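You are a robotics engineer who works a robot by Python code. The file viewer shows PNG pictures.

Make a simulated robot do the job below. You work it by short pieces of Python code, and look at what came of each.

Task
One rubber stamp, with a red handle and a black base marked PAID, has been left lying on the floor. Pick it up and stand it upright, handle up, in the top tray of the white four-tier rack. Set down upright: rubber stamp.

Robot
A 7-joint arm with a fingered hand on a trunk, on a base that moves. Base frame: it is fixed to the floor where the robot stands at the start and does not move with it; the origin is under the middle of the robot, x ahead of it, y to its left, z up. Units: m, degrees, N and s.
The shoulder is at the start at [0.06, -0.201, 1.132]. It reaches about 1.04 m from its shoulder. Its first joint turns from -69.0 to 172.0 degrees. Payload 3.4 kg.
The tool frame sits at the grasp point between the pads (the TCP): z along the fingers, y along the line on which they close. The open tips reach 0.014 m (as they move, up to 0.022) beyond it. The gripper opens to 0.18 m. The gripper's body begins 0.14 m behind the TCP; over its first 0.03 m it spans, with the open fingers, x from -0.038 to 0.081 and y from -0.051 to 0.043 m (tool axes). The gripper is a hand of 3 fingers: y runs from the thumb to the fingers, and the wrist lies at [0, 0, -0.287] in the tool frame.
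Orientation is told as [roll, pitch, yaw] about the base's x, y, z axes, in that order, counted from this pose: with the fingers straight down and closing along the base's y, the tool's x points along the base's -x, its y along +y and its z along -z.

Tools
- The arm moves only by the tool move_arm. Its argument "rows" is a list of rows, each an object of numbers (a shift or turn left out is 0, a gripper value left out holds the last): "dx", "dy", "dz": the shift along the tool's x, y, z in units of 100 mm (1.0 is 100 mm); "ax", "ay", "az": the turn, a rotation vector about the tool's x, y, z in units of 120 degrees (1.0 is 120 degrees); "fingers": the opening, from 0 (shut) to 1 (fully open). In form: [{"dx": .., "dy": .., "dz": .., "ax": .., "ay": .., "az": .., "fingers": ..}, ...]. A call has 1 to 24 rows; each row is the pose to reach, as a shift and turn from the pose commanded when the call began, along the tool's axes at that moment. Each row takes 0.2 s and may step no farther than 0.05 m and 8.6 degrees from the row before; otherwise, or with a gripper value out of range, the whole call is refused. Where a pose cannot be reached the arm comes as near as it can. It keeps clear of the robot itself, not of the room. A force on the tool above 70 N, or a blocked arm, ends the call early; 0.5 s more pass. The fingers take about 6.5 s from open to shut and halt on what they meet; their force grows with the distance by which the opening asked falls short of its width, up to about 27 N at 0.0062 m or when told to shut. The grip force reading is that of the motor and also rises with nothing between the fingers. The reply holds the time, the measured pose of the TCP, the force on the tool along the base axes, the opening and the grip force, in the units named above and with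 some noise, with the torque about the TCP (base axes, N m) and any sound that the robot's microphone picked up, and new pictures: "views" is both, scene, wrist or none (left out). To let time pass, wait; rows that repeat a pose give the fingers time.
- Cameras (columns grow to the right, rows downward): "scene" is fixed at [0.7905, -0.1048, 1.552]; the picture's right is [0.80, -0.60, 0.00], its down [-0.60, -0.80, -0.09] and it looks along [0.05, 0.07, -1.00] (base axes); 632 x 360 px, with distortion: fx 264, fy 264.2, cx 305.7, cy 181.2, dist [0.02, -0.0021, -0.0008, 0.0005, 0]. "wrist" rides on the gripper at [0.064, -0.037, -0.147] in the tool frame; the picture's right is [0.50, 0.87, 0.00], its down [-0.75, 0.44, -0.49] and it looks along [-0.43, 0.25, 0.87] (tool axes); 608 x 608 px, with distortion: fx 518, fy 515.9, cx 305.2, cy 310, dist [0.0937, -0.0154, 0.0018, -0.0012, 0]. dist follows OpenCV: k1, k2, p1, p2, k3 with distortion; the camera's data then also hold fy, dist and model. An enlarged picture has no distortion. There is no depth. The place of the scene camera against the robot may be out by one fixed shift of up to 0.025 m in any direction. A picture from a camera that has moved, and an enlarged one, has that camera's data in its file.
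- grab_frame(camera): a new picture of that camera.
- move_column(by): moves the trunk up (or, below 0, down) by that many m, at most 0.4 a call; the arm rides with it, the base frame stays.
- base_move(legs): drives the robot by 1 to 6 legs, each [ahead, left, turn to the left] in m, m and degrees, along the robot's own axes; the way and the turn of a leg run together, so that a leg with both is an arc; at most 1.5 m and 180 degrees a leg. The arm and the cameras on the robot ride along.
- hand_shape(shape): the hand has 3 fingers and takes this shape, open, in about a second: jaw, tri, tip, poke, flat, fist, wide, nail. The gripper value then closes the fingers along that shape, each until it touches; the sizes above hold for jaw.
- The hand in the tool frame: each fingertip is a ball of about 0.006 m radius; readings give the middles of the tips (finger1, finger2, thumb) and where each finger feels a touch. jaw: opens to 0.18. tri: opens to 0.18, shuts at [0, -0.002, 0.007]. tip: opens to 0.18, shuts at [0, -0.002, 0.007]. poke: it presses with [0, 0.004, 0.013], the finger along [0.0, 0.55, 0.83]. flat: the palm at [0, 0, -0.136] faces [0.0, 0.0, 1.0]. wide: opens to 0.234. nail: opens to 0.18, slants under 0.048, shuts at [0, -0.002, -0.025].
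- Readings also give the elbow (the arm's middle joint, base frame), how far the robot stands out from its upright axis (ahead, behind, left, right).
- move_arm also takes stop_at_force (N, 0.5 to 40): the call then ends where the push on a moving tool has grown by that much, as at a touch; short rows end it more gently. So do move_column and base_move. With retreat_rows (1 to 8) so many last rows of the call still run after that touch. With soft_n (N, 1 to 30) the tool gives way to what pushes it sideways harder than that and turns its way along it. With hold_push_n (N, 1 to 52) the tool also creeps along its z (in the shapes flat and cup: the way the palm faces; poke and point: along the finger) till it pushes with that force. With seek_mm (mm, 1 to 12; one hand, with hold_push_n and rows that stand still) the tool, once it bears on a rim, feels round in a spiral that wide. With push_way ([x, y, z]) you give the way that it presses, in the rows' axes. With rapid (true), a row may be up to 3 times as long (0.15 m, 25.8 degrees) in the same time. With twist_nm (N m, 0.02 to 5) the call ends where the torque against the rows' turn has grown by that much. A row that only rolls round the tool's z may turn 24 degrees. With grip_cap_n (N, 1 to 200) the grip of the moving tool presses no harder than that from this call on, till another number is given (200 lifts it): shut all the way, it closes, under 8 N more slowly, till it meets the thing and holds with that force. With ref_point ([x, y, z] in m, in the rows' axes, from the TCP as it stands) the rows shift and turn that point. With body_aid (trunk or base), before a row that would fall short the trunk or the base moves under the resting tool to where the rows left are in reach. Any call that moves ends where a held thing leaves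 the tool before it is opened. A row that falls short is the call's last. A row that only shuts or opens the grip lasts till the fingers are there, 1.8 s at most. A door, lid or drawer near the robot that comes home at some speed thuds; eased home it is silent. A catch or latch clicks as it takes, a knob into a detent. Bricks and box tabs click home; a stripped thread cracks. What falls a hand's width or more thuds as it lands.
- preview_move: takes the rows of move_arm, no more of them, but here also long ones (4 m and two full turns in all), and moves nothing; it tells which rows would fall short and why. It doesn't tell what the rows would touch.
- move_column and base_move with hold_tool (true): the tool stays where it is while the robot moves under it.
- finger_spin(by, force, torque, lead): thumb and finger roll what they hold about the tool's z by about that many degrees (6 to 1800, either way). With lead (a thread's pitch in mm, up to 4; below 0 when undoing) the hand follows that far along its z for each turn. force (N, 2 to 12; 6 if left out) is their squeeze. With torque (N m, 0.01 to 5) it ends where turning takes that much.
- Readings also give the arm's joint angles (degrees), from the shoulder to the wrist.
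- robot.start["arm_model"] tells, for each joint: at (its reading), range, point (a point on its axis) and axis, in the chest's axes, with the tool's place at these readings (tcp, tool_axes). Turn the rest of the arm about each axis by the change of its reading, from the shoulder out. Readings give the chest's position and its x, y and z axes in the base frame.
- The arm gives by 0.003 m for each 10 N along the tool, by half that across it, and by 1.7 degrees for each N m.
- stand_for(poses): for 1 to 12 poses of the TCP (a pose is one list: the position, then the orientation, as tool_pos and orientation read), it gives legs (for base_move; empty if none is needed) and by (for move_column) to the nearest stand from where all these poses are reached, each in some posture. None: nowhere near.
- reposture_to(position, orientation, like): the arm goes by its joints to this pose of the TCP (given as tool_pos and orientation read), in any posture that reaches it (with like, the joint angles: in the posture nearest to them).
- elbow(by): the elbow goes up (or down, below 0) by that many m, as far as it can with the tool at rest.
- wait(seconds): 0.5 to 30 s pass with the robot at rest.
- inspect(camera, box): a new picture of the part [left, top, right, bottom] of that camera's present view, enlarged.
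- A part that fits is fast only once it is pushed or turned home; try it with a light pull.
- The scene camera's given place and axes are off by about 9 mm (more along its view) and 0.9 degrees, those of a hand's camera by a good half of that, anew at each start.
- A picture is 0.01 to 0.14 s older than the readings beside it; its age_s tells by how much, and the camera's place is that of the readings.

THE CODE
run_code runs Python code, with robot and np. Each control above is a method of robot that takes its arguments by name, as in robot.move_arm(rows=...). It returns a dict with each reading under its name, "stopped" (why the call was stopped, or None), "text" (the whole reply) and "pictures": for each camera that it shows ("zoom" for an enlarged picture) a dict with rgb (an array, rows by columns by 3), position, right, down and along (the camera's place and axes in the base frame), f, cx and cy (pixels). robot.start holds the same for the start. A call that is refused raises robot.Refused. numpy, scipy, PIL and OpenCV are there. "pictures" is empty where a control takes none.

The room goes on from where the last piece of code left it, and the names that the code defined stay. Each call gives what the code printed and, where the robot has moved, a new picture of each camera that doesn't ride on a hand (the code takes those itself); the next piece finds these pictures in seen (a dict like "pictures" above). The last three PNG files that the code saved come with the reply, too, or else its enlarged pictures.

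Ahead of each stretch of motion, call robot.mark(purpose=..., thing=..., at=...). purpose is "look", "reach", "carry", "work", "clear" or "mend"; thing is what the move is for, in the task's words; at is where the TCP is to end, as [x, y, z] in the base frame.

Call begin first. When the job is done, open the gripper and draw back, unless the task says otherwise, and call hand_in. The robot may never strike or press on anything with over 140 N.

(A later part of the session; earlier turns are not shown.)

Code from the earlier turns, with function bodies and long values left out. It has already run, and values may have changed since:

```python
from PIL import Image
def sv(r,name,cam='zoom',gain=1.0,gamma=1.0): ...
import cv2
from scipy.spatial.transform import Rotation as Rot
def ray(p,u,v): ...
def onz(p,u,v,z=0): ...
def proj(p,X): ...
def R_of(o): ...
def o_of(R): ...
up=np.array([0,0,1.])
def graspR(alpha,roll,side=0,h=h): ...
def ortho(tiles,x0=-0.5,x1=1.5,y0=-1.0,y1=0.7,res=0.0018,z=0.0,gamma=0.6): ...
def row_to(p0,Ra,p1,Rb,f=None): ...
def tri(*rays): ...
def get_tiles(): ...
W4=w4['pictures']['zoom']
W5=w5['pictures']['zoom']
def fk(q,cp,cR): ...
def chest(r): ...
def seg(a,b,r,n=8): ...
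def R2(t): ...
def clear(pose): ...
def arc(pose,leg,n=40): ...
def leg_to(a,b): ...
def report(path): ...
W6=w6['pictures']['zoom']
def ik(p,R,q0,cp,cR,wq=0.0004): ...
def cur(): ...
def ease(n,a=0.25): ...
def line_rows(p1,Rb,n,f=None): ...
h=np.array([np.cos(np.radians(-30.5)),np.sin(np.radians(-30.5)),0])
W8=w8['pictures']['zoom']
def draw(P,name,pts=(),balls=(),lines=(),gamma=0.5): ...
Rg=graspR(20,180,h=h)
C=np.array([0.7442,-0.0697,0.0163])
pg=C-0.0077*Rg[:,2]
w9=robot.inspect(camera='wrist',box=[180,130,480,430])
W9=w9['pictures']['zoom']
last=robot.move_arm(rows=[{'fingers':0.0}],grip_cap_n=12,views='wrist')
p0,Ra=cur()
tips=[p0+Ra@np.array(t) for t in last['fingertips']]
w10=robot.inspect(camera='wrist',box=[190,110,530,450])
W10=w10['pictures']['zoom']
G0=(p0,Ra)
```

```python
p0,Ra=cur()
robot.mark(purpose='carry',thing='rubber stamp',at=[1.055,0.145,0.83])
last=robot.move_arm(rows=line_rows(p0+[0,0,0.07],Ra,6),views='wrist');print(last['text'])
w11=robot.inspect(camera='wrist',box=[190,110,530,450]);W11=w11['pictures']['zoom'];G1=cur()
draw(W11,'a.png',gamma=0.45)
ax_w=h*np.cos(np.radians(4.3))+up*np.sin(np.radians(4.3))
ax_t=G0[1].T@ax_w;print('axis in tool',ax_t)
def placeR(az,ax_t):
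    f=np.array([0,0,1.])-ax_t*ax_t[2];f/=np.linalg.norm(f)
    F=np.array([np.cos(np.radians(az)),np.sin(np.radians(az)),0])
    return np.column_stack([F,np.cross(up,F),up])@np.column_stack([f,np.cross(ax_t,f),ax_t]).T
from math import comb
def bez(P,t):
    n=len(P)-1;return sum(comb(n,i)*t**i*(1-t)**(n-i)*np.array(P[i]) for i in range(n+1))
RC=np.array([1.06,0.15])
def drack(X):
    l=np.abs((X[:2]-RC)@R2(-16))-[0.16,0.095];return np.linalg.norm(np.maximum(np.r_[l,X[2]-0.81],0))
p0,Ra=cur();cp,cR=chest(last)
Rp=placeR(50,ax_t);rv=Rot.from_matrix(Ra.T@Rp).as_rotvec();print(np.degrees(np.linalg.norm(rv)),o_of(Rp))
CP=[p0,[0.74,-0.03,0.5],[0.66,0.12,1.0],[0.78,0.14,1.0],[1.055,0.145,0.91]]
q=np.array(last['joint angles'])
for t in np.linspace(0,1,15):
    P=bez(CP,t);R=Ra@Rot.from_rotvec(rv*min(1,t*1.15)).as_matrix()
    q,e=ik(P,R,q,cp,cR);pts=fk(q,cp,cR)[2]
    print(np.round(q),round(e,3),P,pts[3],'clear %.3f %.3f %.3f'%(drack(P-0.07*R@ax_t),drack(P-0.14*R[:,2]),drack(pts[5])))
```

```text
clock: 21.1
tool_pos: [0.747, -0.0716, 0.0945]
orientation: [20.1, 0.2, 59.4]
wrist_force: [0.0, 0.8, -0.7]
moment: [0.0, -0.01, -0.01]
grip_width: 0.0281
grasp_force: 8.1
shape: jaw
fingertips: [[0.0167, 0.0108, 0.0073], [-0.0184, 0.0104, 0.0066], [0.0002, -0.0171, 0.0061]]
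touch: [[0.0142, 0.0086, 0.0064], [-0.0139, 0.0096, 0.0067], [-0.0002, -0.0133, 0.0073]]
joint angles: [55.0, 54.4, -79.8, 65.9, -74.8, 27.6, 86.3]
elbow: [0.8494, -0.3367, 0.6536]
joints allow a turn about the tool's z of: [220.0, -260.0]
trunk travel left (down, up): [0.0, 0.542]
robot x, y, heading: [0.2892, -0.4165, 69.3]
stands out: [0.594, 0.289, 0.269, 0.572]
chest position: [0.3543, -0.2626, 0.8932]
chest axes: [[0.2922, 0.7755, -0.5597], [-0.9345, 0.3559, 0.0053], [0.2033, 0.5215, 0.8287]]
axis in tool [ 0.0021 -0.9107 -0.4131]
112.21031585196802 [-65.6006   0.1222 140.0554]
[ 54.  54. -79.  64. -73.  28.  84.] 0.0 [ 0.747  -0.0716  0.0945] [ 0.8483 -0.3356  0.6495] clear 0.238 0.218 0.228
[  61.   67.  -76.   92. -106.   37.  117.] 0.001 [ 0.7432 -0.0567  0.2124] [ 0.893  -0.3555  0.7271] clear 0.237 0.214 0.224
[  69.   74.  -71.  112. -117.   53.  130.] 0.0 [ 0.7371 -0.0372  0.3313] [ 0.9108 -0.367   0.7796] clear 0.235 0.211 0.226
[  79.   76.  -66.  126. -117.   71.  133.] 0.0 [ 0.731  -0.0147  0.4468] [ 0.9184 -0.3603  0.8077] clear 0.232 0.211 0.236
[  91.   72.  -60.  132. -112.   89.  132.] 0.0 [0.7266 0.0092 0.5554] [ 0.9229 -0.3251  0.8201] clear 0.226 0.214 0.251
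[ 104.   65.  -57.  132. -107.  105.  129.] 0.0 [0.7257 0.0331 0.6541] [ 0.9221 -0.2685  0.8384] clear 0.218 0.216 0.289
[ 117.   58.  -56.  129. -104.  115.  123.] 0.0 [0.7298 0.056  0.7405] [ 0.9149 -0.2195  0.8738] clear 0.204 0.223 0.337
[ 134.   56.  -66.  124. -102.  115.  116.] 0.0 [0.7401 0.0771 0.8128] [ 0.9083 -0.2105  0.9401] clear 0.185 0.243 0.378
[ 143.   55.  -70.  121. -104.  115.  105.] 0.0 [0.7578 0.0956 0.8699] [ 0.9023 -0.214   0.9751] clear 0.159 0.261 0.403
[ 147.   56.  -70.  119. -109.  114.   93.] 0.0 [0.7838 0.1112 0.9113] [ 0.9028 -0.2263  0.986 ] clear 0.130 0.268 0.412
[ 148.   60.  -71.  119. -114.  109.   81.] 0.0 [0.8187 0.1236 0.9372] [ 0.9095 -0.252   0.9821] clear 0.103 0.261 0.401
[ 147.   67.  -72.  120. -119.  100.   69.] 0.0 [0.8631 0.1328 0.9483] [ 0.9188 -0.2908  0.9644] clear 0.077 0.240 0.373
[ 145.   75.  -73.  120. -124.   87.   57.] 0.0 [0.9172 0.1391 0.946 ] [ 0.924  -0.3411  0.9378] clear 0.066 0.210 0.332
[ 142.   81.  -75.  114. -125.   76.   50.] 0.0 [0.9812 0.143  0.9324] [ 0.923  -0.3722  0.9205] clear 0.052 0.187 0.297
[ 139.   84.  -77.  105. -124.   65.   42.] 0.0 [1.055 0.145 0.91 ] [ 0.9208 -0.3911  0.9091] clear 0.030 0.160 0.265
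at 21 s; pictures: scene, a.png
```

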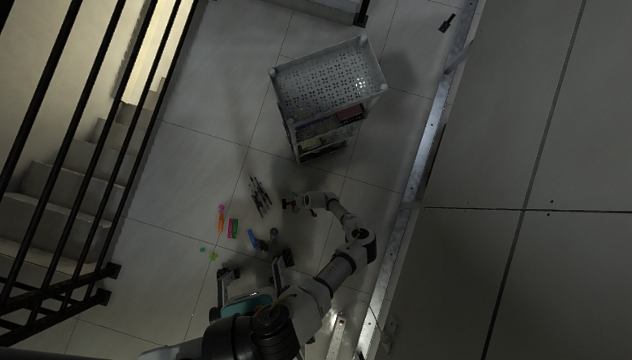

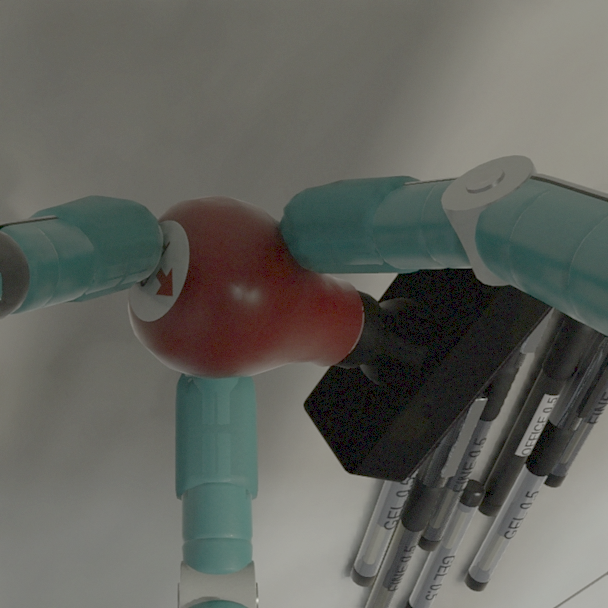

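```python
def curve_rows(CP,Rb,n,rot=lambda s:s,f=None):
    p0,Ra=cur();rv=Rot.from_matrix(Ra.T@Rb).as_rotvec()
    T=np.linspace(0,1,400);P=np.array([bez([p0]+list(CP),t) for t in T]);L=np.r_[0,np.cumsum(np.linalg.norm(np.diff(P,axis=0),axis=1))]
    poses=[(np.array([np.interp(s*L[-1],L,P[:,i]) for i in range(3)]),Ra@Rot.from_rotvec(rv*rot(s)).as_matrix()) for s in ease(n,0.18)]
    return [row_to(p0,Ra,p,R,f) for p,R in poses],poses,L[-1]
def check(poses,step=2):
    q=np.array(last['joint angles']);cp,cR=chest(last)
    for i,(P,R) in enumerate(poses):
        q,e=ik(P,R,q,cp,cR);pts=fk(q,cp,cR)[2]
        if i%step==step-1: print(np.round(q),round(e,3),P,pts[3],'clear %.3f %.3f %.3f'%(drack(P-0.07*R@ax_t),drack(P-0.14*R[:,2]),drack(pts[5])))
Rp=placeR(58,ax_t)
rows,poses,L=curve_rows([[0.75,0.0,0.45],[0.72,0.11,0.88],[0.86,0.125,0.95]],Rp,24)
print(L);check(poses);print(robot.preview_move(rows=rows)['text'])
```

```text
0.9072376830492546
[ 58.  57. -82.  70. -80.  27.  92.] 0.0 [ 0.7471 -0.0674  0.1154] [ 0.8621 -0.334   0.6686] clear 0.237 0.216 0.227
[  65.   63.  -83.   86. -105.   32.  114.] 0.0 [ 0.7472 -0.0544  0.178 ] [ 0.888  -0.3365  0.7134] clear 0.234 0.212 0.224
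[  71.   69.  -80.  105. -124.   46.  129.] 0.0 [ 0.7467 -0.0351  0.268 ] [ 0.9053 -0.3467  0.7558] clear 0.228 0.210 0.231
[  77.   73.  -77.  120. -131.   61.  132.] 0.0 [ 0.7463 -0.0151  0.3579] [ 0.914  -0.3489  0.7842] clear 0.220 0.211 0.246
[  85.   73.  -73.  131. -133.   75.  129.] 0.0 [0.7464 0.0053 0.4477] [ 0.9191 -0.3405  0.8032] clear 0.210 0.214 0.266
[  93.   72.  -69.  138. -131.   88.  123.] 0.0 [0.748  0.0262 0.5374] [ 0.9227 -0.3211  0.819 ] clear 0.196 0.217 0.286
[ 103.   69.  -65.  141. -127.   98.  115.] 0.0 [0.752  0.0474 0.6269] [ 0.9249 -0.2959  0.839 ] clear 0.179 0.218 0.306
[ 113.   67.  -60.  141. -123.  105.  104.] 0.0 [0.76   0.0688 0.7161] [ 0.9254 -0.2766  0.8659] clear 0.156 0.213 0.331
[ 121.   67.  -56.  139. -121.  106.   90.] 0.0 [0.7751 0.0901 0.8044] [ 0.9255 -0.2746  0.894 ] clear 0.128 0.215 0.355
[ 127.   69.  -53.  134. -120.  101.   72.] 0.0 [0.8043 0.1107 0.889 ] [ 0.9265 -0.2953  0.9127] clear 0.087 0.228 0.369
[ 129.   74.  -52.  128. -120.   92.   57.] 0.0 [0.8423 0.1224 0.9385] [ 0.927  -0.3284  0.9144] clear 0.073 0.234 0.368
[ 128.   76.  -51.  127. -119.   88.   53.] 0.0 [0.86  0.125 0.95 ] [ 0.9265 -0.3448  0.9124] clear 0.074 0.233 0.363
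every row is in reach
fingertips at the last pose, as now bent (base frame): [[0.872, 0.12, 0.936], [0.842, 0.139, 0.936], [0.863, 0.138, 0.961]]
at 21 s; pictures: scene
```

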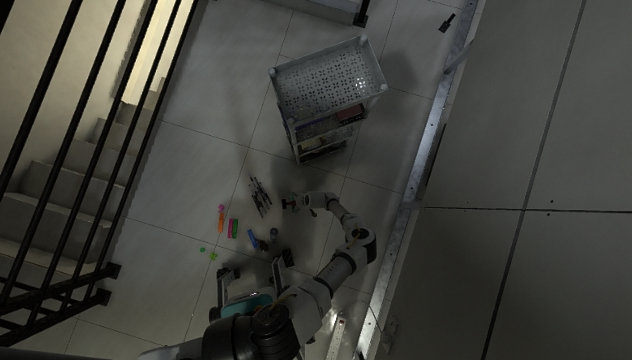

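```python
rows,poses,L=curve_rows([[0.75,0.0,0.45],[0.72,0.12,0.88],[0.86,0.13,0.945]],Rp,24,rot=lambda s:s**1.2)
check(poses,3);pv=robot.preview_move(rows=rows)['text'];print(pv)
assert pv.startswith('every row')
last=robot.move_arm(rows=rows,views='wrist');print(last['text'])
W12=last['pictures']['wrist'];draw(W12,'b.png',gamma=0.7)
w13=robot.inspect(camera='wrist',box=[190,110,530,450]);W13=w13['pictures']['zoom'];G2=cur()
draw(W13,'a.png',gamma=0.45)
```

```text
[ 60.  60. -83.  75. -85.  28.  98.] 0.0 [ 0.7472 -0.062   0.1413] [ 0.8738 -0.3359  0.6871] clear 0.234 0.212 0.222
[  71.   70.  -81.  102. -115.   43.  125.] 0.0 [ 0.7467 -0.0345  0.2674] [ 0.9061 -0.3481  0.7585] clear 0.226 0.201 0.216
[  82.   74.  -75.  122. -124.   64.  130.] 0.0 [ 0.7462 -0.0034  0.4015] [ 0.9179 -0.3496  0.8006] clear 0.215 0.200 0.232
[  95.   73.  -69.  134. -124.   85.  125.] 0.0 [0.7479 0.029  0.5353] [ 0.9236 -0.3232  0.8241] clear 0.198 0.204 0.262
[ 109.   67.  -63.  138. -121.  101.  113.] 0.0 [0.7552 0.0624 0.6686] [ 0.9251 -0.2803  0.8548] clear 0.172 0.207 0.304
[ 123.   65.  -58.  136. -119.  106.   92.] 0.0 [0.7746 0.0958 0.8007] [ 0.9241 -0.2647  0.8975] clear 0.131 0.211 0.349
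[ 130.   71.  -55.  130. -120.   97.   65.] 0.0 [0.8234 0.124  0.9156] [ 0.9266 -0.3059  0.9182] clear 0.076 0.228 0.366
[ 129.   76.  -54.  126. -120.   87.   53.] 0.0 [0.86  0.13  0.945] [ 0.9264 -0.3439  0.9139] clear 0.070 0.227 0.357
every row is in reach
fingertips at the last pose, as now bent (base frame): [[0.872, 0.125, 0.931], [0.842, 0.144, 0.931], [0.863, 0.143, 0.956]]
clock: 22.6
tool_pos: [0.7468, -0.0408, 0.2344]
orientation: [12.2, -6.4, 67.8]
wrist_force: [0.2, -1.0, 0.2]
moment: [0.02, 0.01, -0.02]
grip_width: 0.0028
grasp_force: 0.2
shape: jaw
fingertips: [[0.006, 0.0029, 0.0065], [-0.0064, 0.0039, 0.008], [0.001, -0.0088, 0.0068]]
joint angles: [73.4, 68.1, -87.0, 96.3, -110.2, 37.5, 122.9]
elbow: [0.9051, -0.3376, 0.752]
joints allow a turn about the tool's z of: [50.0, -300.0]
trunk travel left (down, up): [0.0, 0.542]
robot x, y, heading: [0.2892, -0.4165, 69.2]
stands out: [0.595, 0.289, 0.269, 0.621]
chest position: [0.3545, -0.2626, 0.8931]
chest axes: [[0.2921, 0.7754, -0.5599], [-0.9345, 0.356, 0.0055], [0.2035, 0.5216, 0.8285]]
stopped in row 6: the held thing left the tool; the commanded pose is now the measured one
at 23 s; pictures: scene, b.png, a.png
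```

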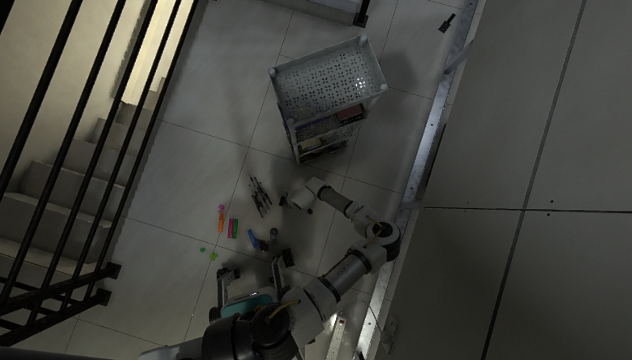

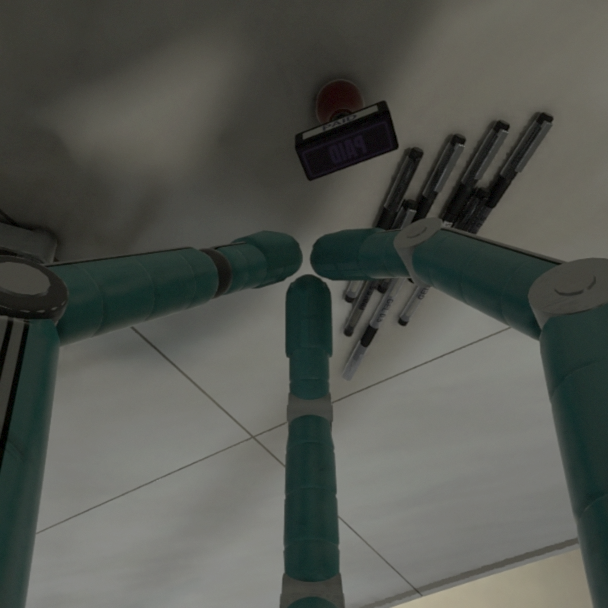

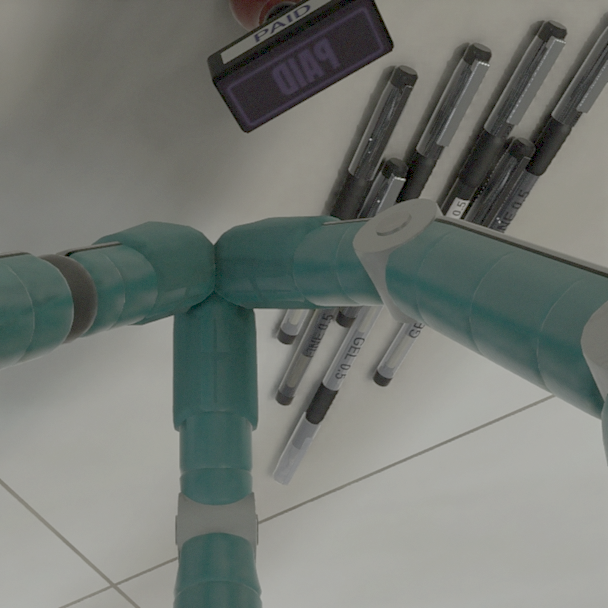

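```python
w=robot.grab_frame(camera='wrist');W14=w['pictures']['wrist'];draw(W14,'a.png',gamma=0.55);print(w['text'])
w15=robot.inspect(camera='wrist',box=[240,20,460,240]);W15=w15['pictures']['zoom'];draw(W15,'b.png',gamma=0.5)
zz=robot.inspect(camera='scene',box=[235,165,325,255]);S15=zz['pictures']['zoom'];sv(zz,'c.png',gamma=0.55)
```

```text
taken
at 24 s; pictures: a.png, b.png, c.png
```

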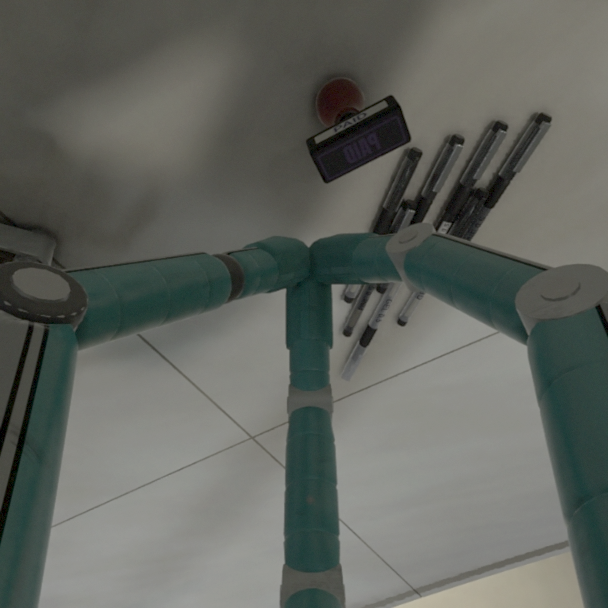

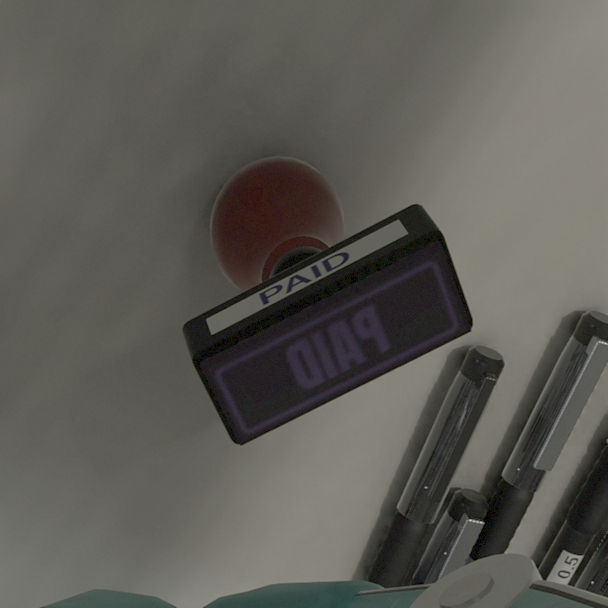

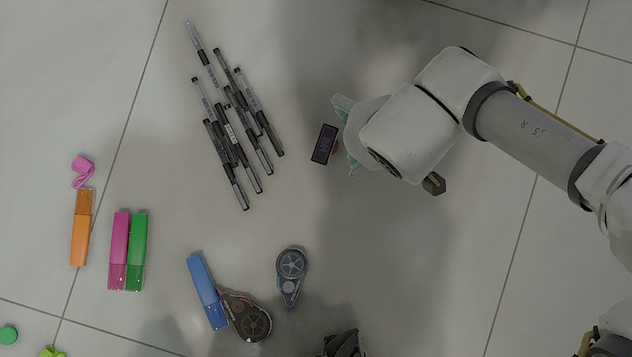

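```python
import time
wa=robot.inspect(camera='wrist',box=[240,20,460,240]);time.sleep(1.0)
w15=robot.inspect(camera='wrist',box=[240,20,460,240]);W15=w15['pictures']['zoom'];draw(W15,'b.png',gamma=0.45);draw(wa['pictures']['zoom'],'a.png',gamma=0.45)
zz=robot.inspect(camera='scene',box=[262,185,302,220]);S15=zz['pictures']['zoom'];sv(zz,'c.png',gamma=0.5)
```

```text
at 24 s; pictures: b.png, a.png, c.png
```

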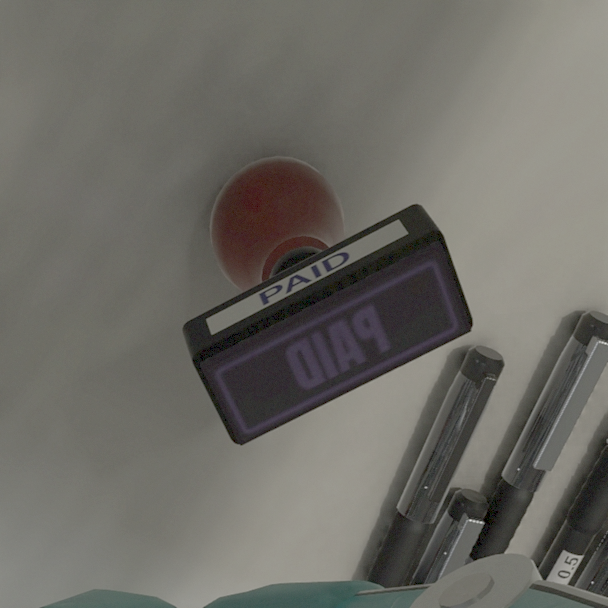

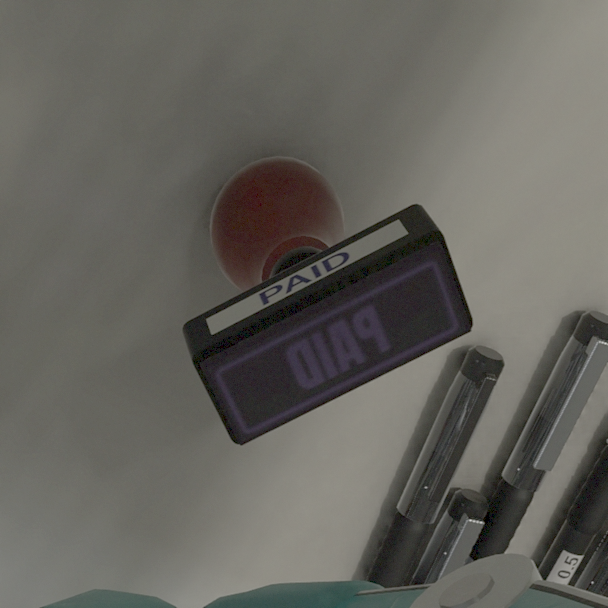

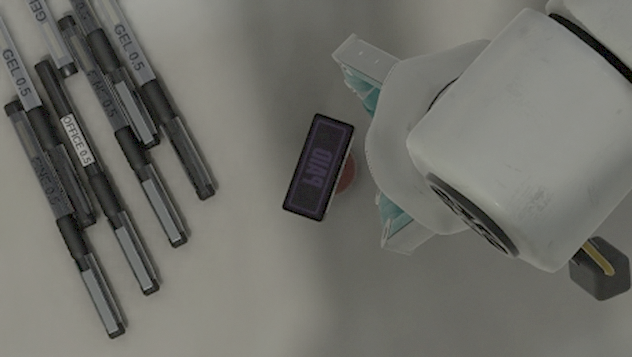

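```python
for z in (0.078,0.082):
    K=np.array([onz(W15,*uv,z) for uv in [(196,360),(440,235),(473,329),(240,446)]])
    e=(K[0]-K[1]+K[3]-K[2])/2
    print(z,K.mean(0),np.linalg.norm(e),np.linalg.norm(K[1]-K[2]),np.degrees(np.arctan2(e[1],e[0])))
print('bulb',onz(W15,277,226,0.0135))
K=np.array([onz(S15,*uv,0.08) for uv in [(354,125),(321,222),(282,208),(316,113)]]);e=(K[0]-K[1]+K[3]-K[2])/2
print(K.mean(0),np.linalg.norm(e),np.linalg.norm(K[1]-K[2]),np.degrees(np.arctan2(e[1],e[0])))
print('pen end',onz(W15,487,352,0.006))
```

```text
0.078 [ 0.6922 -0.0233  0.078 ] 0.05460836210285031 0.022240329437586494 35.03780360024369
0.082 [ 0.6935 -0.0249  0.082 ] 0.05383814543003156 0.02192664354989136 35.03780360024369
bulb [ 0.6935 -0.025   0.0135]
[ 0.6988 -0.0095  0.08  ] 0.055018990217902505 0.022546604082584704 34.375617148172154
pen end [0.6279 0.0034 0.006 ]
at 24 s; pictures: none, as the robot has not moved
```

```python
def az(a): return np.array([np.cos(np.radians(a)),np.sin(np.radians(a)),0])
h2=az(125);PIN=np.array([0,0.019,0.006])
Bc=np.array([0.6935,-0.025,0.0715])
Rs=graspR(25,180,h=h2);ps=Bc-Rs@PIN
rows,poses,L=curve_rows([ps-0.045*Rs[:,2]],Rs,24,f=0.45)
check(poses,3);pv=robot.preview_move(rows=rows)['text'];print(pv)
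p0,Ra=cur()
Re=graspR(-30,180,h=h2);Be=np.r_[Bc[:2],0.012]-0.081*h2;pe=Be-Re@PIN
Rg2=graspR(9,180,h=h2);pg2=Be+0.058*h2+[0,0,0.007]
print(robot.preview_move(rows=[row_to(p0,Ra,*x) for x in (poses[8],poses[16],(ps,Rs),(pe,Re),(pg2,Rg2))])['text'])
print('lowest open tip',min((P+R@np.array(t))[2] for P,R in poses for t in ([.041,.0235,.007],[-.041,.0235,.007],[0,-.047,.007])))
assert pv.startswith('every row')
robot.mark(purpose='mend',thing='rubber stamp',at=[float(x) for x in ps])
last=robot.move_arm(rows=rows,views='wrist');print(last['text'])
p0,Ra=cur();tips=[p0+Ra@np.array(t) for t in last['fingertips']]
w16=robot.inspect(camera='wrist',box=[120,80,520,480]);W16=w16['pictures']['zoom']
def box_lines(c,ex,ey,ez):
    V={s:c+s[0]*ex+s[1]*ey+s[2]*ez for s in [(a,b,d) for a in(1,-1) for b in(1,-1) for d in(1,-1)]}
    return [(V[a],V[b]) for a in V for b in V if a<b and sum(x!=y for x,y in zip(a,b))==1]
draw(W16,'a.png',balls=[(t,0.006) for t in tips],lines=box_lines(Bc+[0,0,0.0005],az(35)*0.0275,h2*0.0115,up*0.01))
```

```text
[  74.   66.  -88.   92. -104.   39.  110.] 0.0 [ 0.7428 -0.0383  0.2278] [ 0.9013 -0.3263  0.7418] clear 0.237 0.196 0.201
[ 76.  60. -89.  85. -98.  46.  85.] 0.0 [ 0.732  -0.0315  0.21  ] [ 0.8911 -0.2931  0.7204] clear 0.258 0.180 0.164
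[ 79.  52. -91.  77. -96.  54.  63.] 0.0 [ 0.7205 -0.0243  0.191 ] [ 0.8737 -0.2499  0.6985] clear 0.272 0.171 0.137
[ 81.  44. -94.  69. -98.  61.  44.] 0.0 [ 0.709 -0.017  0.172] [ 0.8488 -0.2038  0.6797] clear 0.276 0.173 0.137
[  83.   36.  -98.   62. -101.   65.   27.] 0.0 [ 0.6975 -0.0098  0.1531] [ 0.8168 -0.1604  0.6641] clear 0.270 0.187 0.168
[  84.   28. -102.   56. -105.   68.   11.] 0.0 [ 0.686  -0.0025  0.1341] [ 0.7801 -0.1244  0.6508] clear 0.256 0.211 0.215
[  84.   21. -106.   52. -110.   69.   -3.] 0.0 [0.6753 0.0042 0.1163] [ 0.7451 -0.0997  0.64  ] clear 0.236 0.237 0.261
[  84.   19. -108.   51. -111.   69.   -8.] 0.0 [0.6713 0.0068 0.1097] [ 0.7327 -0.0928  0.6364] clear 0.228 0.247 0.278
every row is in reach
fingertips at the last pose, as now bent (base frame): [[0.681, 0.004, 0.103], [0.673, -0.002, 0.103], [0.672, 0.007, 0.099]]
every row is in reach
fingertips at the last pose, as now bent (base frame): [[0.716, -0.045, 0.011], [0.707, -0.051, 0.011], [0.706, -0.041, 0.009]]
lowest open tip 0.08348473735472643
clock: 29.2
tool_pos: [0.6728, 0.005, 0.1083]
orientation: [25.0, 0.2, -145.1]
wrist_force: [0.7, 1.0, -0.1]
moment: [0.04, 0.0, 0.0]
grip_width: 0.0798
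grasp_force: 0.1
shape: jaw
fingertips: [[0.04, 0.0229, 0.0067], [-0.0401, 0.0223, 0.0076], [0.001, -0.0475, 0.0071]]
joint angles: [83.7, 19.8, -107.1, 52.7, -112.9, 69.3, -6.5]
elbow: [0.7373, -0.0981, 0.6337]
joints allow a turn about the tool's z of: [180.0, -160.0]
trunk travel left (down, up): [0.0, 0.542]
robot x, y, heading: [0.2892, -0.4165, 69.2]
stands out: [0.714, 0.288, 0.269, 0.386]
chest position: [0.3527, -0.2613, 0.893]
chest axes: [[0.293, 0.7746, -0.5605], [-0.9345, 0.3559, 0.0034], [0.2021, 0.5228, 0.8281]]
at 29 s; pictures: scene, a.png
```

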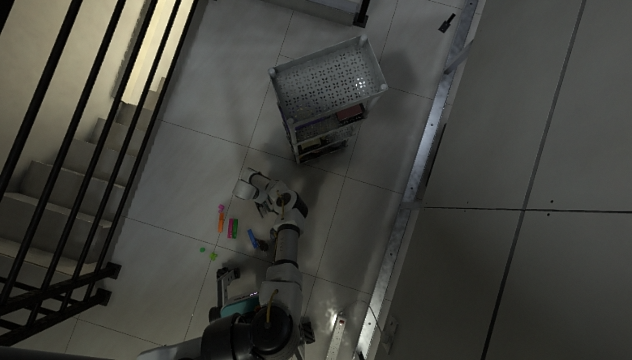

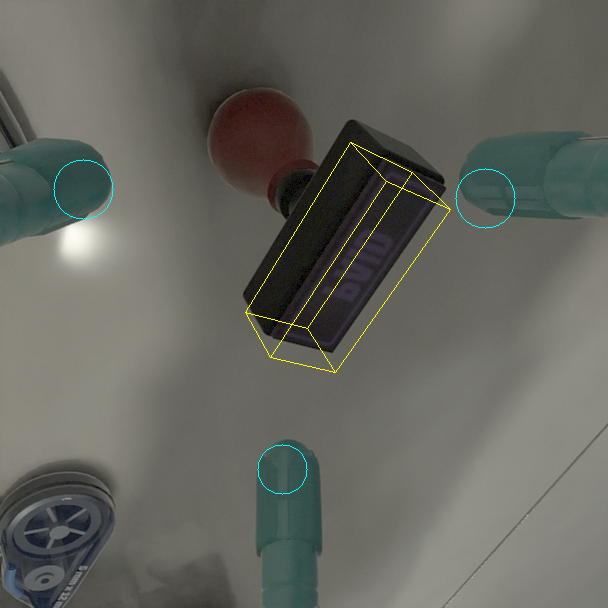

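```python
for du in ((0,0),(5,-6)):
    K=np.array([onz(W16,u-du[0],v-du[1],0.082) for u,v in [(389,159),(446,188),(332,352),(269,337)]]);e=(K[0]-K[3]+K[1]-K[2])/2
    print(K.mean(0),np.linalg.norm(e),np.degrees(np.arctan2(e[1],e[0])),onz(W16,260-du[0],141-du[1],0.0135))
Bc=np.r_[K.mean(0)[:2],0.0715];ps=Bc-Rs@PIN
last=robot.move_arm(rows=line_rows(ps,Rs,6),views='wrist');print(last['text']);print(ps)
p0,Ra=cur();tips=[p0+Ra@np.array(t) for t in last['fingertips']];print(np.array(tips))
w17=robot.inspect(camera='wrist',box=[150,100,550,500]);W17=w17['pictures']['zoom']
draw(W17,'a.png',balls=[(t,0.006) for t in tips],pts=[Bc+az(35)*0.0275],lines=box_lines(Bc+[0,0,0.0005],az(35)*0.0275,h2*0.0115,up*0.01))
```

```text
[ 0.6953 -0.0183  0.082 ] 0.0536694834395819 34.434261475759016 [ 0.695  -0.0178  0.0135]
[ 0.6935 -0.0192  0.082 ] 0.05407539569880881 34.40454530925956 [ 0.6928 -0.0187  0.0135]
clock: 31.6
tool_pos: [0.6838, -0.0027, 0.0692]
orientation: [24.9, 0.1, -145.1]
wrist_force: [-1.1, 0.1, 0.1]
moment: [0.01, 0.05, 0.0]
grip_width: 0.0798
grasp_force: 0.1
shape: jaw
fingertips: [[0.04, 0.0229, 0.0067], [-0.0401, 0.0223, 0.0076], [0.001, -0.0475, 0.0071]]
joint angles: [79.6, 16.8, -106.2, 42.5, -112.6, 64.8, -11.9]
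elbow: [0.712, -0.1017, 0.6157]
joints allow a turn about the tool's z of: [190.0, -160.0]
trunk travel left (down, up): [0.0, 0.542]
robot x, y, heading: [0.2892, -0.4165, 69.3]
stands out: [0.707, 0.288, 0.269, 0.363]
chest position: [0.3526, -0.2613, 0.893]
chest axes: [[0.2931, 0.7746, -0.5605], [-0.9345, 0.3559, 0.0032], [0.202, 0.5229, 0.8281]]
[ 0.6822 -0.003   0.0689]
[[ 0.7301  0.0008  0.0728]
 [ 0.6643 -0.0449  0.0716]
 [ 0.6617  0.0308  0.0428]]
at 32 s; pictures: scene, a.png
```

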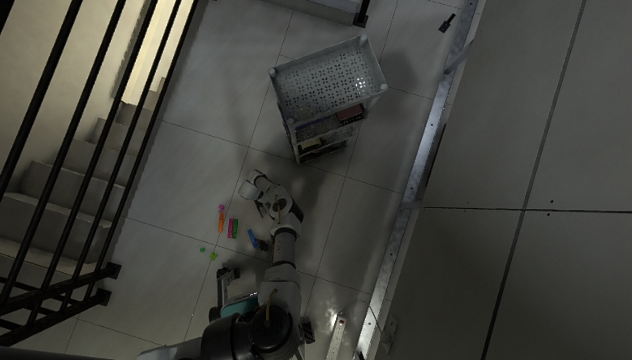

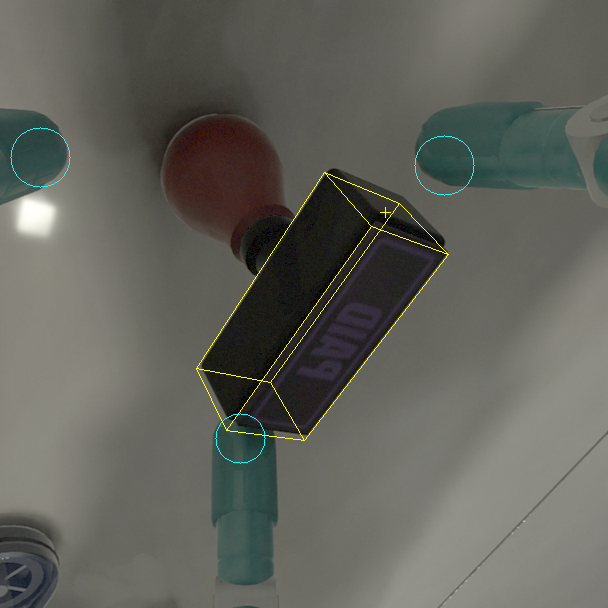

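```python
last=robot.move_arm(rows=[{'fingers':0.29}],grip_cap_n=10,views='wrist');print(last['text'])
p0,Ra=cur();tips=[p0+Ra@np.array(t) for t in last['fingertips']];print(np.array(tips))
w17=robot.inspect(camera='wrist',box=[150,100,550,500]);W17=w17['pictures']['zoom']
draw(W17,'a.png',balls=[(t,0.006) for t in tips],gamma=0.45)
```

```text
clock: 33.2
tool_pos: [0.6838, -0.0025, 0.0696]
orientation: [24.9, 0.1, -145.1]
wrist_force: [-0.8, 0.3, 0.3]
mean force: [-0.15, 0.03, 1.1]
moment: [-0.01, -0.04, -0.01]
grip_width: 0.0547
grasp_force: 0.1
shape: jaw
fingertips: [[0.0329, 0.0185, 0.0073], [-0.0328, 0.0181, 0.0075], [0.0, -0.0313, 0.0076]]
touch: [[0.0276, 0.0183, 0.0081], [-0.0275, 0.0192, 0.0092], -]
joint angles: [79.6, 16.7, -106.2, 42.5, -112.6, 64.9, -11.9]
elbow: [0.712, -0.1017, 0.6157]
joints allow a turn about the tool's z of: [190.0, -160.0]
trunk travel left (down, up): [0.0, 0.542]
robot x, y, heading: [0.2892, -0.4165, 69.3]
stands out: [0.707, 0.288, 0.269, 0.363]
chest position: [0.3524, -0.2614, 0.893]
chest axes: [[0.2931, 0.7746, -0.5604], [-0.9345, 0.3559, 0.0031], [0.2018, 0.5228, 0.8282]]
[[ 0.7221  0.      0.0708]
 [ 0.6681 -0.0373  0.0704]
 [ 0.6694  0.0182  0.0495]]
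at 33 s; pictures: scene, a.png
```

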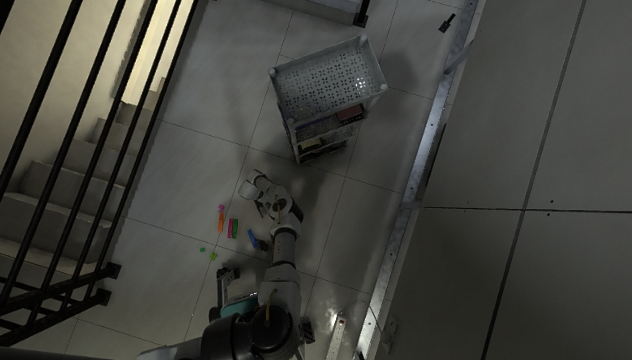

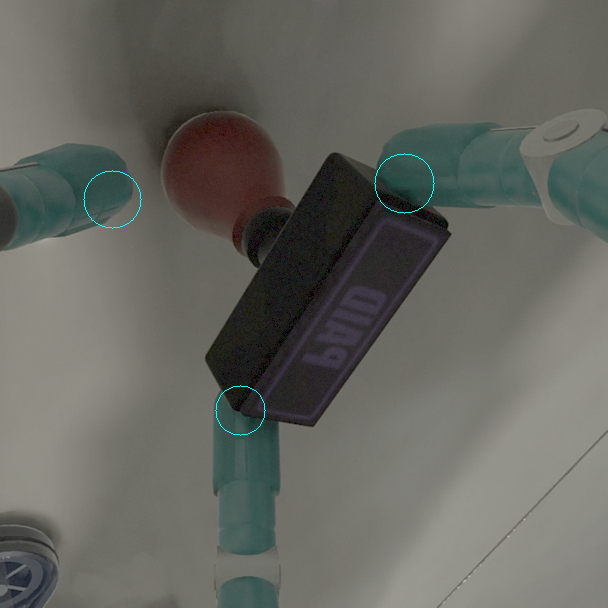

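```python
p0,Ra=cur();PIN=np.array([0,0.0183,0.0074]);P0=p0+Ra@PIN;l=P0[2]
poses=[]
for s in ease(18,0.15):
    th=np.radians(93.5*s);t0=np.radians(35)
    if th<t0: z=l*np.cos(th)+0.0095*np.sin(th);x=0.0095*(1-np.cos(th))+l*np.sin(th)
    else: z=0.0165+(l-0.0135)*np.cos(th);x=0.0095+0.0165*(th-t0)+(l-0.0135)*np.sin(th)
    R=graspR(25-57*np.sin(s*np.pi/2),180,h=h2)
    poses.append((np.r_[P0[:2],z]-x*h2-R@PIN,R))
rows=[row_to(p0,Ra,P,R,0.265) for P,R in poses]
check(poses,3);pv=robot.preview_move(rows=rows)['text'];print(pv);assert pv.startswith('every row')
robot.mark(purpose='mend',thing='rubber stamp',at=[float(x) for x in poses[-1][0]])
last=robot.move_arm(rows=rows,stop_at_force=8,views='wrist');print(last['text'])
p0,Ra=cur();tips=[p0+Ra@np.array(t) for t in last['fingertips']];print(np.array(tips))
w18=robot.inspect(camera='wrist',box=[100,80,520,500]);W18=w18['pictures']['zoom']
draw(W18,'a.png',balls=[(t,0.006) for t in tips],gamma=0.45)
```

```text
[  80.   27. -106.   56. -115.   56.   -9.] 0.0 [ 0.6911 -0.0129  0.0735] [ 0.7679 -0.1371  0.6308] clear 0.228 0.227 0.238
[  77.   41. -104.   68. -117.   36.  -11.] 0.0 [ 0.7046 -0.0323  0.0744] [ 0.828  -0.2081  0.6519] clear 0.233 0.222 0.222
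[  69.   49. -102.   67.  -98.   15.  -35.] 0.001 [ 0.7173 -0.0504  0.0676] [ 0.8457 -0.271   0.6531] clear 0.237 0.232 0.246
[ 39.  47. -64.  60. -63.  17. -94.] 0.0 [ 0.7275 -0.065   0.0552] [ 0.8005 -0.375   0.6049] clear 0.241 0.247 0.282
[  31.   40.  -48.   52.  -52.   24. -118.] 0.0 [ 0.7343 -0.0746  0.0389] [ 0.7582 -0.3965  0.5754] clear 0.243 0.259 0.304
[  31.   38.  -46.   48.  -50.   27. -123.] 0.0 [ 0.7362 -0.0774  0.029 ] [ 0.746  -0.3924  0.5661] clear 0.244 0.261 0.309
every row is in reach
fingertips at the last pose, as now bent (base frame): [[0.769, -0.068, 0.012], [0.716, -0.105, 0.012], [0.717, -0.051, 0.039]]
clock: 38.8
tool_pos: [0.7357, -0.0782, 0.0289]
orientation: [-31.8, -0.5, -144.8]
wrist_force: [-0.2, -1.4, 1.8]
moment: [0.03, 0.07, 0.0]
grip_width: 0.0514
grasp_force: 0.1
shape: jaw
fingertips: [[0.0309, 0.0155, 0.0082], [-0.0305, 0.0159, 0.008], [0.0, -0.0305, 0.0064]]
touch: [[0.0282, 0.016, 0.008], [-0.0276, 0.0153, 0.0079], -]
joint angles: [31.4, 40.2, -50.5, 50.7, -46.7, 24.4, -121.9]
elbow: [0.7587, -0.3968, 0.5739]
joints allow a turn about the tool's z of: [360.0, -50.0]
trunk travel left (down, up): [0.0, 0.542]
robot x, y, heading: [0.2892, -0.4165, 69.3]
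stands out: [0.593, 0.289, 0.269, 0.521]
chest position: [0.3528, -0.2644, 0.893]
chest axes: [[0.2925, 0.7757, -0.5592], [-0.9345, 0.3559, 0.0049], [0.2028, 0.5211, 0.829]]
[[ 0.7659 -0.0677  0.0135]
 [ 0.716  -0.1035  0.014 ]
 [ 0.7189 -0.0542  0.0395]]
at 39 s; pictures: scene, a.png
```

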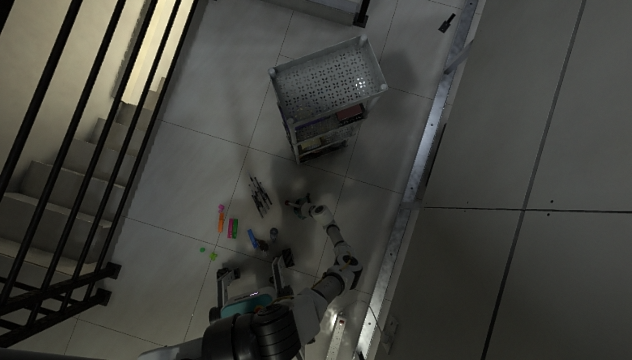

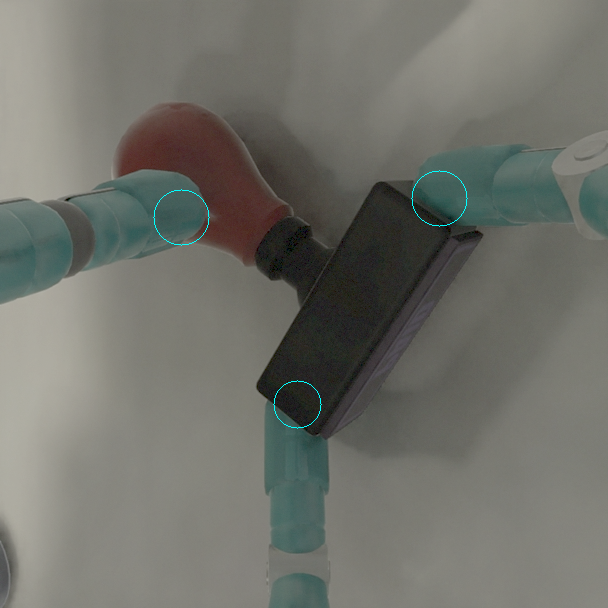

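```python
bulb=onz(W18,172,160,0.0165);blk=np.mean([onz(W18,u,v,0.023) for u,v in [(379,182),(450,228),(318,434),(257,390)]],0)
e=bulb-blk;a2=np.degrees(np.arctan2(e[1],e[0]));print(bulb,blk,a2)
h2=az(125);Rg2=graspR(8,180,h=h2);C2=bulb-0.002*h2
pre=C2-0.048*Rg2[:,2]
p0,Ra=cur()
rows,poses,L=curve_rows([p0+[0,0,0.04],pre],Rg2,10,rot=lambda s:s**1.3)
for i,r_ in enumerate(rows): r_['fingers']=0.40 if i<5 else 0.26
print(np.array([np.r_[(P+R@[0,-.043,.007]-bulb)@h2,(P+R@[0,-.043,.007])[2],(P+R@[.037,.0215,.007])[2]] for P,R in poses]))
rows=[{'fingers':0.40}]+rows
pv=robot.preview_move(rows=rows)['text'];print(pv);assert pv.startswith('every row')
robot.mark(purpose='mend',thing='rubber stamp',at=[float(x) for x in pre])
last=robot.move_arm(rows=rows,views='wrist');print(last['text'])
p0,Ra=cur();tips=[p0+Ra@np.array(t) for t in last['fingertips']];print(np.array(tips))
w19=robot.inspect(camera='wrist',box=[170,110,490,430]);W19=w19['pictures']['zoom']
draw(W19,'a.png',balls=[(t,0.006) for t in tips]+[(bulb,0.0165)],gamma=0.45)
```

```text
[ 0.7055 -0.0361  0.0165] [ 0.7408 -0.0855  0.023 ] 125.54786053972177
[[-0.0114  0.0479  0.014 ]
 [-0.0097  0.0539  0.0224]
 [-0.0054  0.0598  0.0322]
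 [ 0.0014  0.0636  0.0407]
 [ 0.01    0.0648  0.0473]
 [ 0.0192  0.0637  0.052 ]
 [ 0.0283  0.0608  0.0554]
 [ 0.0371  0.0567  0.0579]
 [ 0.0441  0.0526  0.0596]
 [ 0.0463  0.0511  0.0601]]
every row is in reach
fingertips at the last pose, as now bent (base frame): [[0.737, -0.027, 0.059], [0.687, -0.063, 0.058], [0.686, -0.008, 0.053]]
clock: 42.0
tool_pos: [0.7026, -0.0312, 0.0643]
orientation: [7.9, 0.3, -145.0]
wrist_force: [-0.3, -0.7, 0.9]
moment: [0.01, 0.02, -0.01]
grip_width: 0.0544
grasp_force: 10.1
shape: jaw
fingertips: [[0.0301, 0.0109, 0.0057], [-0.0323, 0.0116, 0.0054], [0.0004, -0.0263, 0.0036]]
touch: [[0.0266, 0.0115, 0.0057], [-0.0281, 0.0123, 0.007], -]
joint angles: [80.7, 33.6, -109.9, 63.6, -115.8, 45.4, -5.5]
elbow: [0.803, -0.1637, 0.6436]
joints allow a turn about the tool's z of: [190.0, -170.0]
trunk travel left (down, up): [0.0, 0.542]
robot x, y, heading: [0.2893, -0.4165, 69.3]
stands out: [0.644, 0.289, 0.269, 0.472]
chest position: [0.3522, -0.2615, 0.8936]
chest axes: [[0.2927, 0.7751, -0.5599], [-0.9345, 0.3559, 0.0041], [0.2025, 0.5221, 0.8285]]
[[ 0.7339 -0.0234  0.0603]
 [ 0.6832 -0.0597  0.0604]
 [ 0.6883 -0.01    0.0571]]
at 42 s; pictures: scene, a.png
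```

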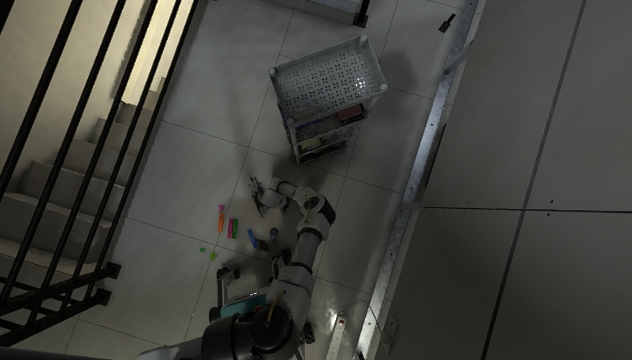

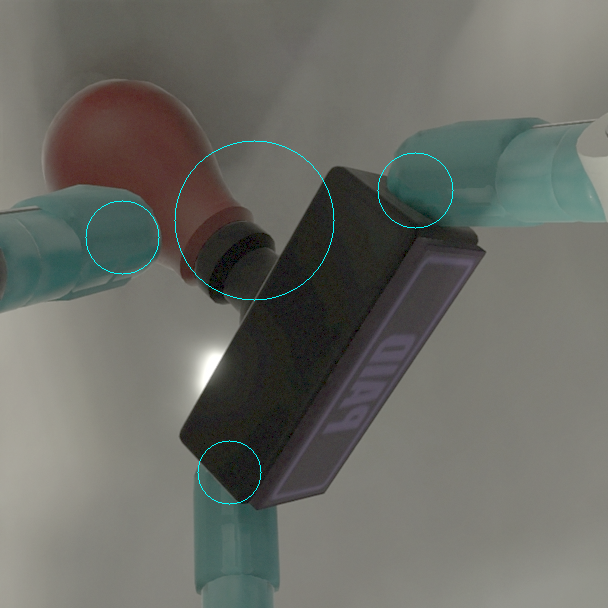

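```python
w=robot.grab_frame(camera='wrist');W20=w['pictures']['wrist'];draw(W20,'a.png',gamma=0.55)
zz=robot.inspect(camera='scene',box=[235,165,325,255]);sv(zz,'b.png',gamma=0.55)
o,d=ray(W19,125,163);pin=(tips[0]+tips[1])/2
for z in (0.0165,0.02,0.025,0.03):
    X=onz(W19,125,163,z);print(X,np.linalg.norm(X-pin),0.0165*W19['f']/((X-o)@W19['along']))
Image.fromarray(np.hstack([ortho([p],x0=0.5,x1=0.8,y0=-0.12,y1=0.28,res=0.0006,z=0.006,gamma=0.5) for p in (W4,robot.inspect(camera='wrist',box=[0,0,608,608])['pictures']['zoom'])])).save('c.png')
```

```text
[ 0.6878 -0.0131  0.0165] 0.05624481594258989 83.63404482189345
[ 0.6884 -0.0119  0.02  ] 0.05397404156514304 85.21631053474009
[ 0.6893 -0.0102  0.025 ] 0.051031781690347236 87.58343027181621
[ 0.6902 -0.0085  0.03  ] 0.04850211144887331 90.0858139938681
at 45 s; pictures: a.png, b.png, c.png
```

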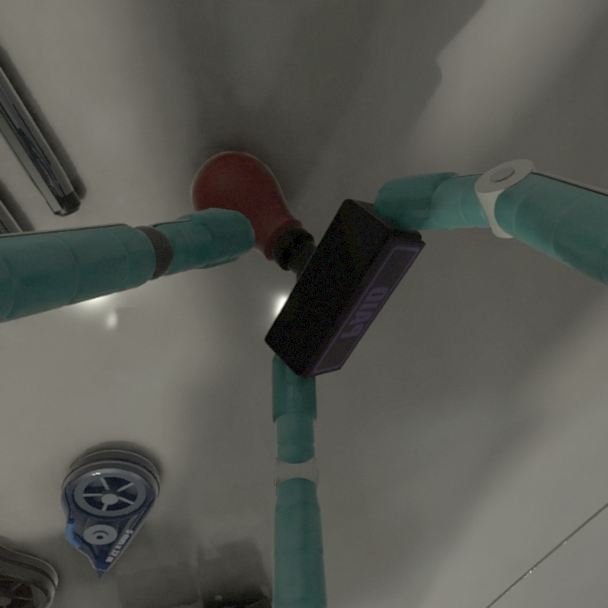

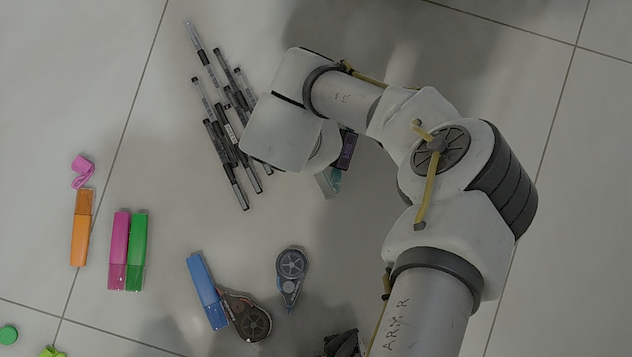

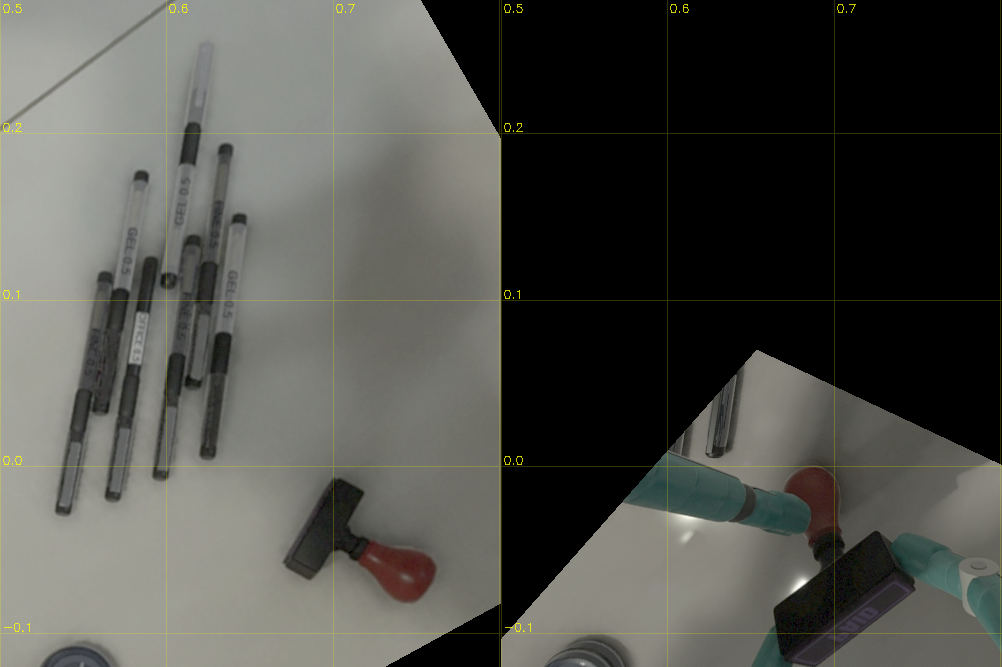

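```python
p0,Ra=cur();PIN=np.array([-0.001,0.0113,0.0056]);P0=p0+Ra@PIN
bulb=onz(W19,125,163,0.0165);l=np.linalg.norm(P0-bulb);th0=np.arccos((P0[2]-0.0165)/l)
poses=[]
for s in ease(14,0.15):
    th=th0+(np.radians(93.5)-th0)*s
    z=0.0165+l*np.cos(th);x=0.0165*(th-th0)+l*(np.sin(th)-np.sin(th0))
    R=graspR(8-36*np.sin(s*np.pi/2),180,h=h2)
    poses.append((np.r_[P0[:2],z]-x*h2-R@PIN,R))
rows=[row_to(p0,Ra,P,R) for P,R in poses]
pv=robot.preview_move(rows=rows)['text'];print(pv);assert pv.startswith('every row')
robot.mark(purpose='mend',thing='rubber stamp',at=[float(x) for x in poses[-1][0]])
last=robot.move_arm(rows=rows,stop_at_force=8);print(last['text'])
p0,Ra=cur();tips=[p0+Ra@np.array(t) for t in last['fingertips']];print(np.array(tips))
if tips[0][2]<0.02:
    last=robot.move_arm(rows=[{'fingers':0.48}],views='wrist');print(last['text'])
p0,Ra=cur();tips=[p0+Ra@np.array(t) for t in last['fingertips']];print(np.array(tips))
w18=robot.inspect(camera='wrist',box=[100,80,520,500]);W18=w18['pictures']['zoom']
draw(W18,'a.png',balls=[(t,0.006) for t in tips],gamma=0.45)
```

```text
every row is in reach
fingertips at the last pose, as now bent (base frame): [[0.756, -0.054, 0.012], [0.704, -0.09, 0.012], [0.712, -0.045, 0.032]]
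clock: 50.9
tool_pos: [0.7249, -0.0659, 0.0235]
orientation: [-28.0, -0.2, -144.9]
wrist_force: [0.1, -0.2, 1.1]
moment: [0.05, -0.02, 0.01]
grip_width: 0.0541
grasp_force: 9.4
shape: jaw
fingertips: [[0.0301, 0.0109, 0.0057], [-0.0322, 0.0112, 0.0052], [0.0004, -0.0263, 0.0036]]
touch: [[0.0277, 0.0104, 0.006], [-0.0279, 0.0107, 0.0057], -]
joint angles: [36.1, 41.1, -59.1, 52.2, -51.5, 19.0, -111.6]
elbow: [0.7687, -0.3742, 0.5755]
joints allow a turn about the tool's z of: [360.0, -60.0]
trunk travel left (down, up): [0.0, 0.542]
robot x, y, heading: [0.2892, -0.4165, 69.3]
stands out: [0.593, 0.289, 0.268, 0.517]
chest position: [0.3534, -0.2632, 0.8943]
chest axes: [[0.2926, 0.7761, -0.5587], [-0.9345, 0.3559, 0.0049], [0.2027, 0.5206, 0.8294]]
[[ 0.7535 -0.0543  0.0132]
 [ 0.7028 -0.0905  0.0138]
 [ 0.7109 -0.0453  0.0327]]
clock: 52.2
tool_pos: [0.7253, -0.0645, 0.0256]
orientation: [-28.0, -0.1, -144.9]
wrist_force: [-1.2, 1.6, 5.7]
mean force: [-0.7, 0.57, 3.02]
moment: [-0.06, 0.0, 0.01]
grip_width: 0.086
grasp_force: 0.1
shape: jaw
fingertips: [[0.0428, 0.0235, 0.0064], [-0.0425, 0.0242, 0.0064], [0.0, -0.0498, 0.0066]]
touch: [[0.0419, 0.0275, 0.0138], [-0.0418, 0.028, 0.0139], -]
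joint angles: [36.3, 41.3, -59.5, 52.5, -51.8, 18.8, -110.9]
elbow: [0.7688, -0.3754, 0.5787]
joints allow a turn about the tool's z of: [360.0, -60.0]
trunk travel left (down, up): [0.0, 0.542]
robot x, y, heading: [0.2892, -0.4165, 69.3]
stands out: [0.592, 0.289, 0.269, 0.518]
chest position: [0.3529, -0.2635, 0.8945]
chest axes: [[0.2929, 0.7764, -0.5581], [-0.9345, 0.3559, 0.0046], [0.2021, 0.5202, 0.8298]]
[[ 0.7705 -0.0544  0.0088]
 [ 0.7011 -0.104   0.0087]
 [ 0.6983 -0.026   0.0432]]
at 52 s; pictures: scene, a.png
```

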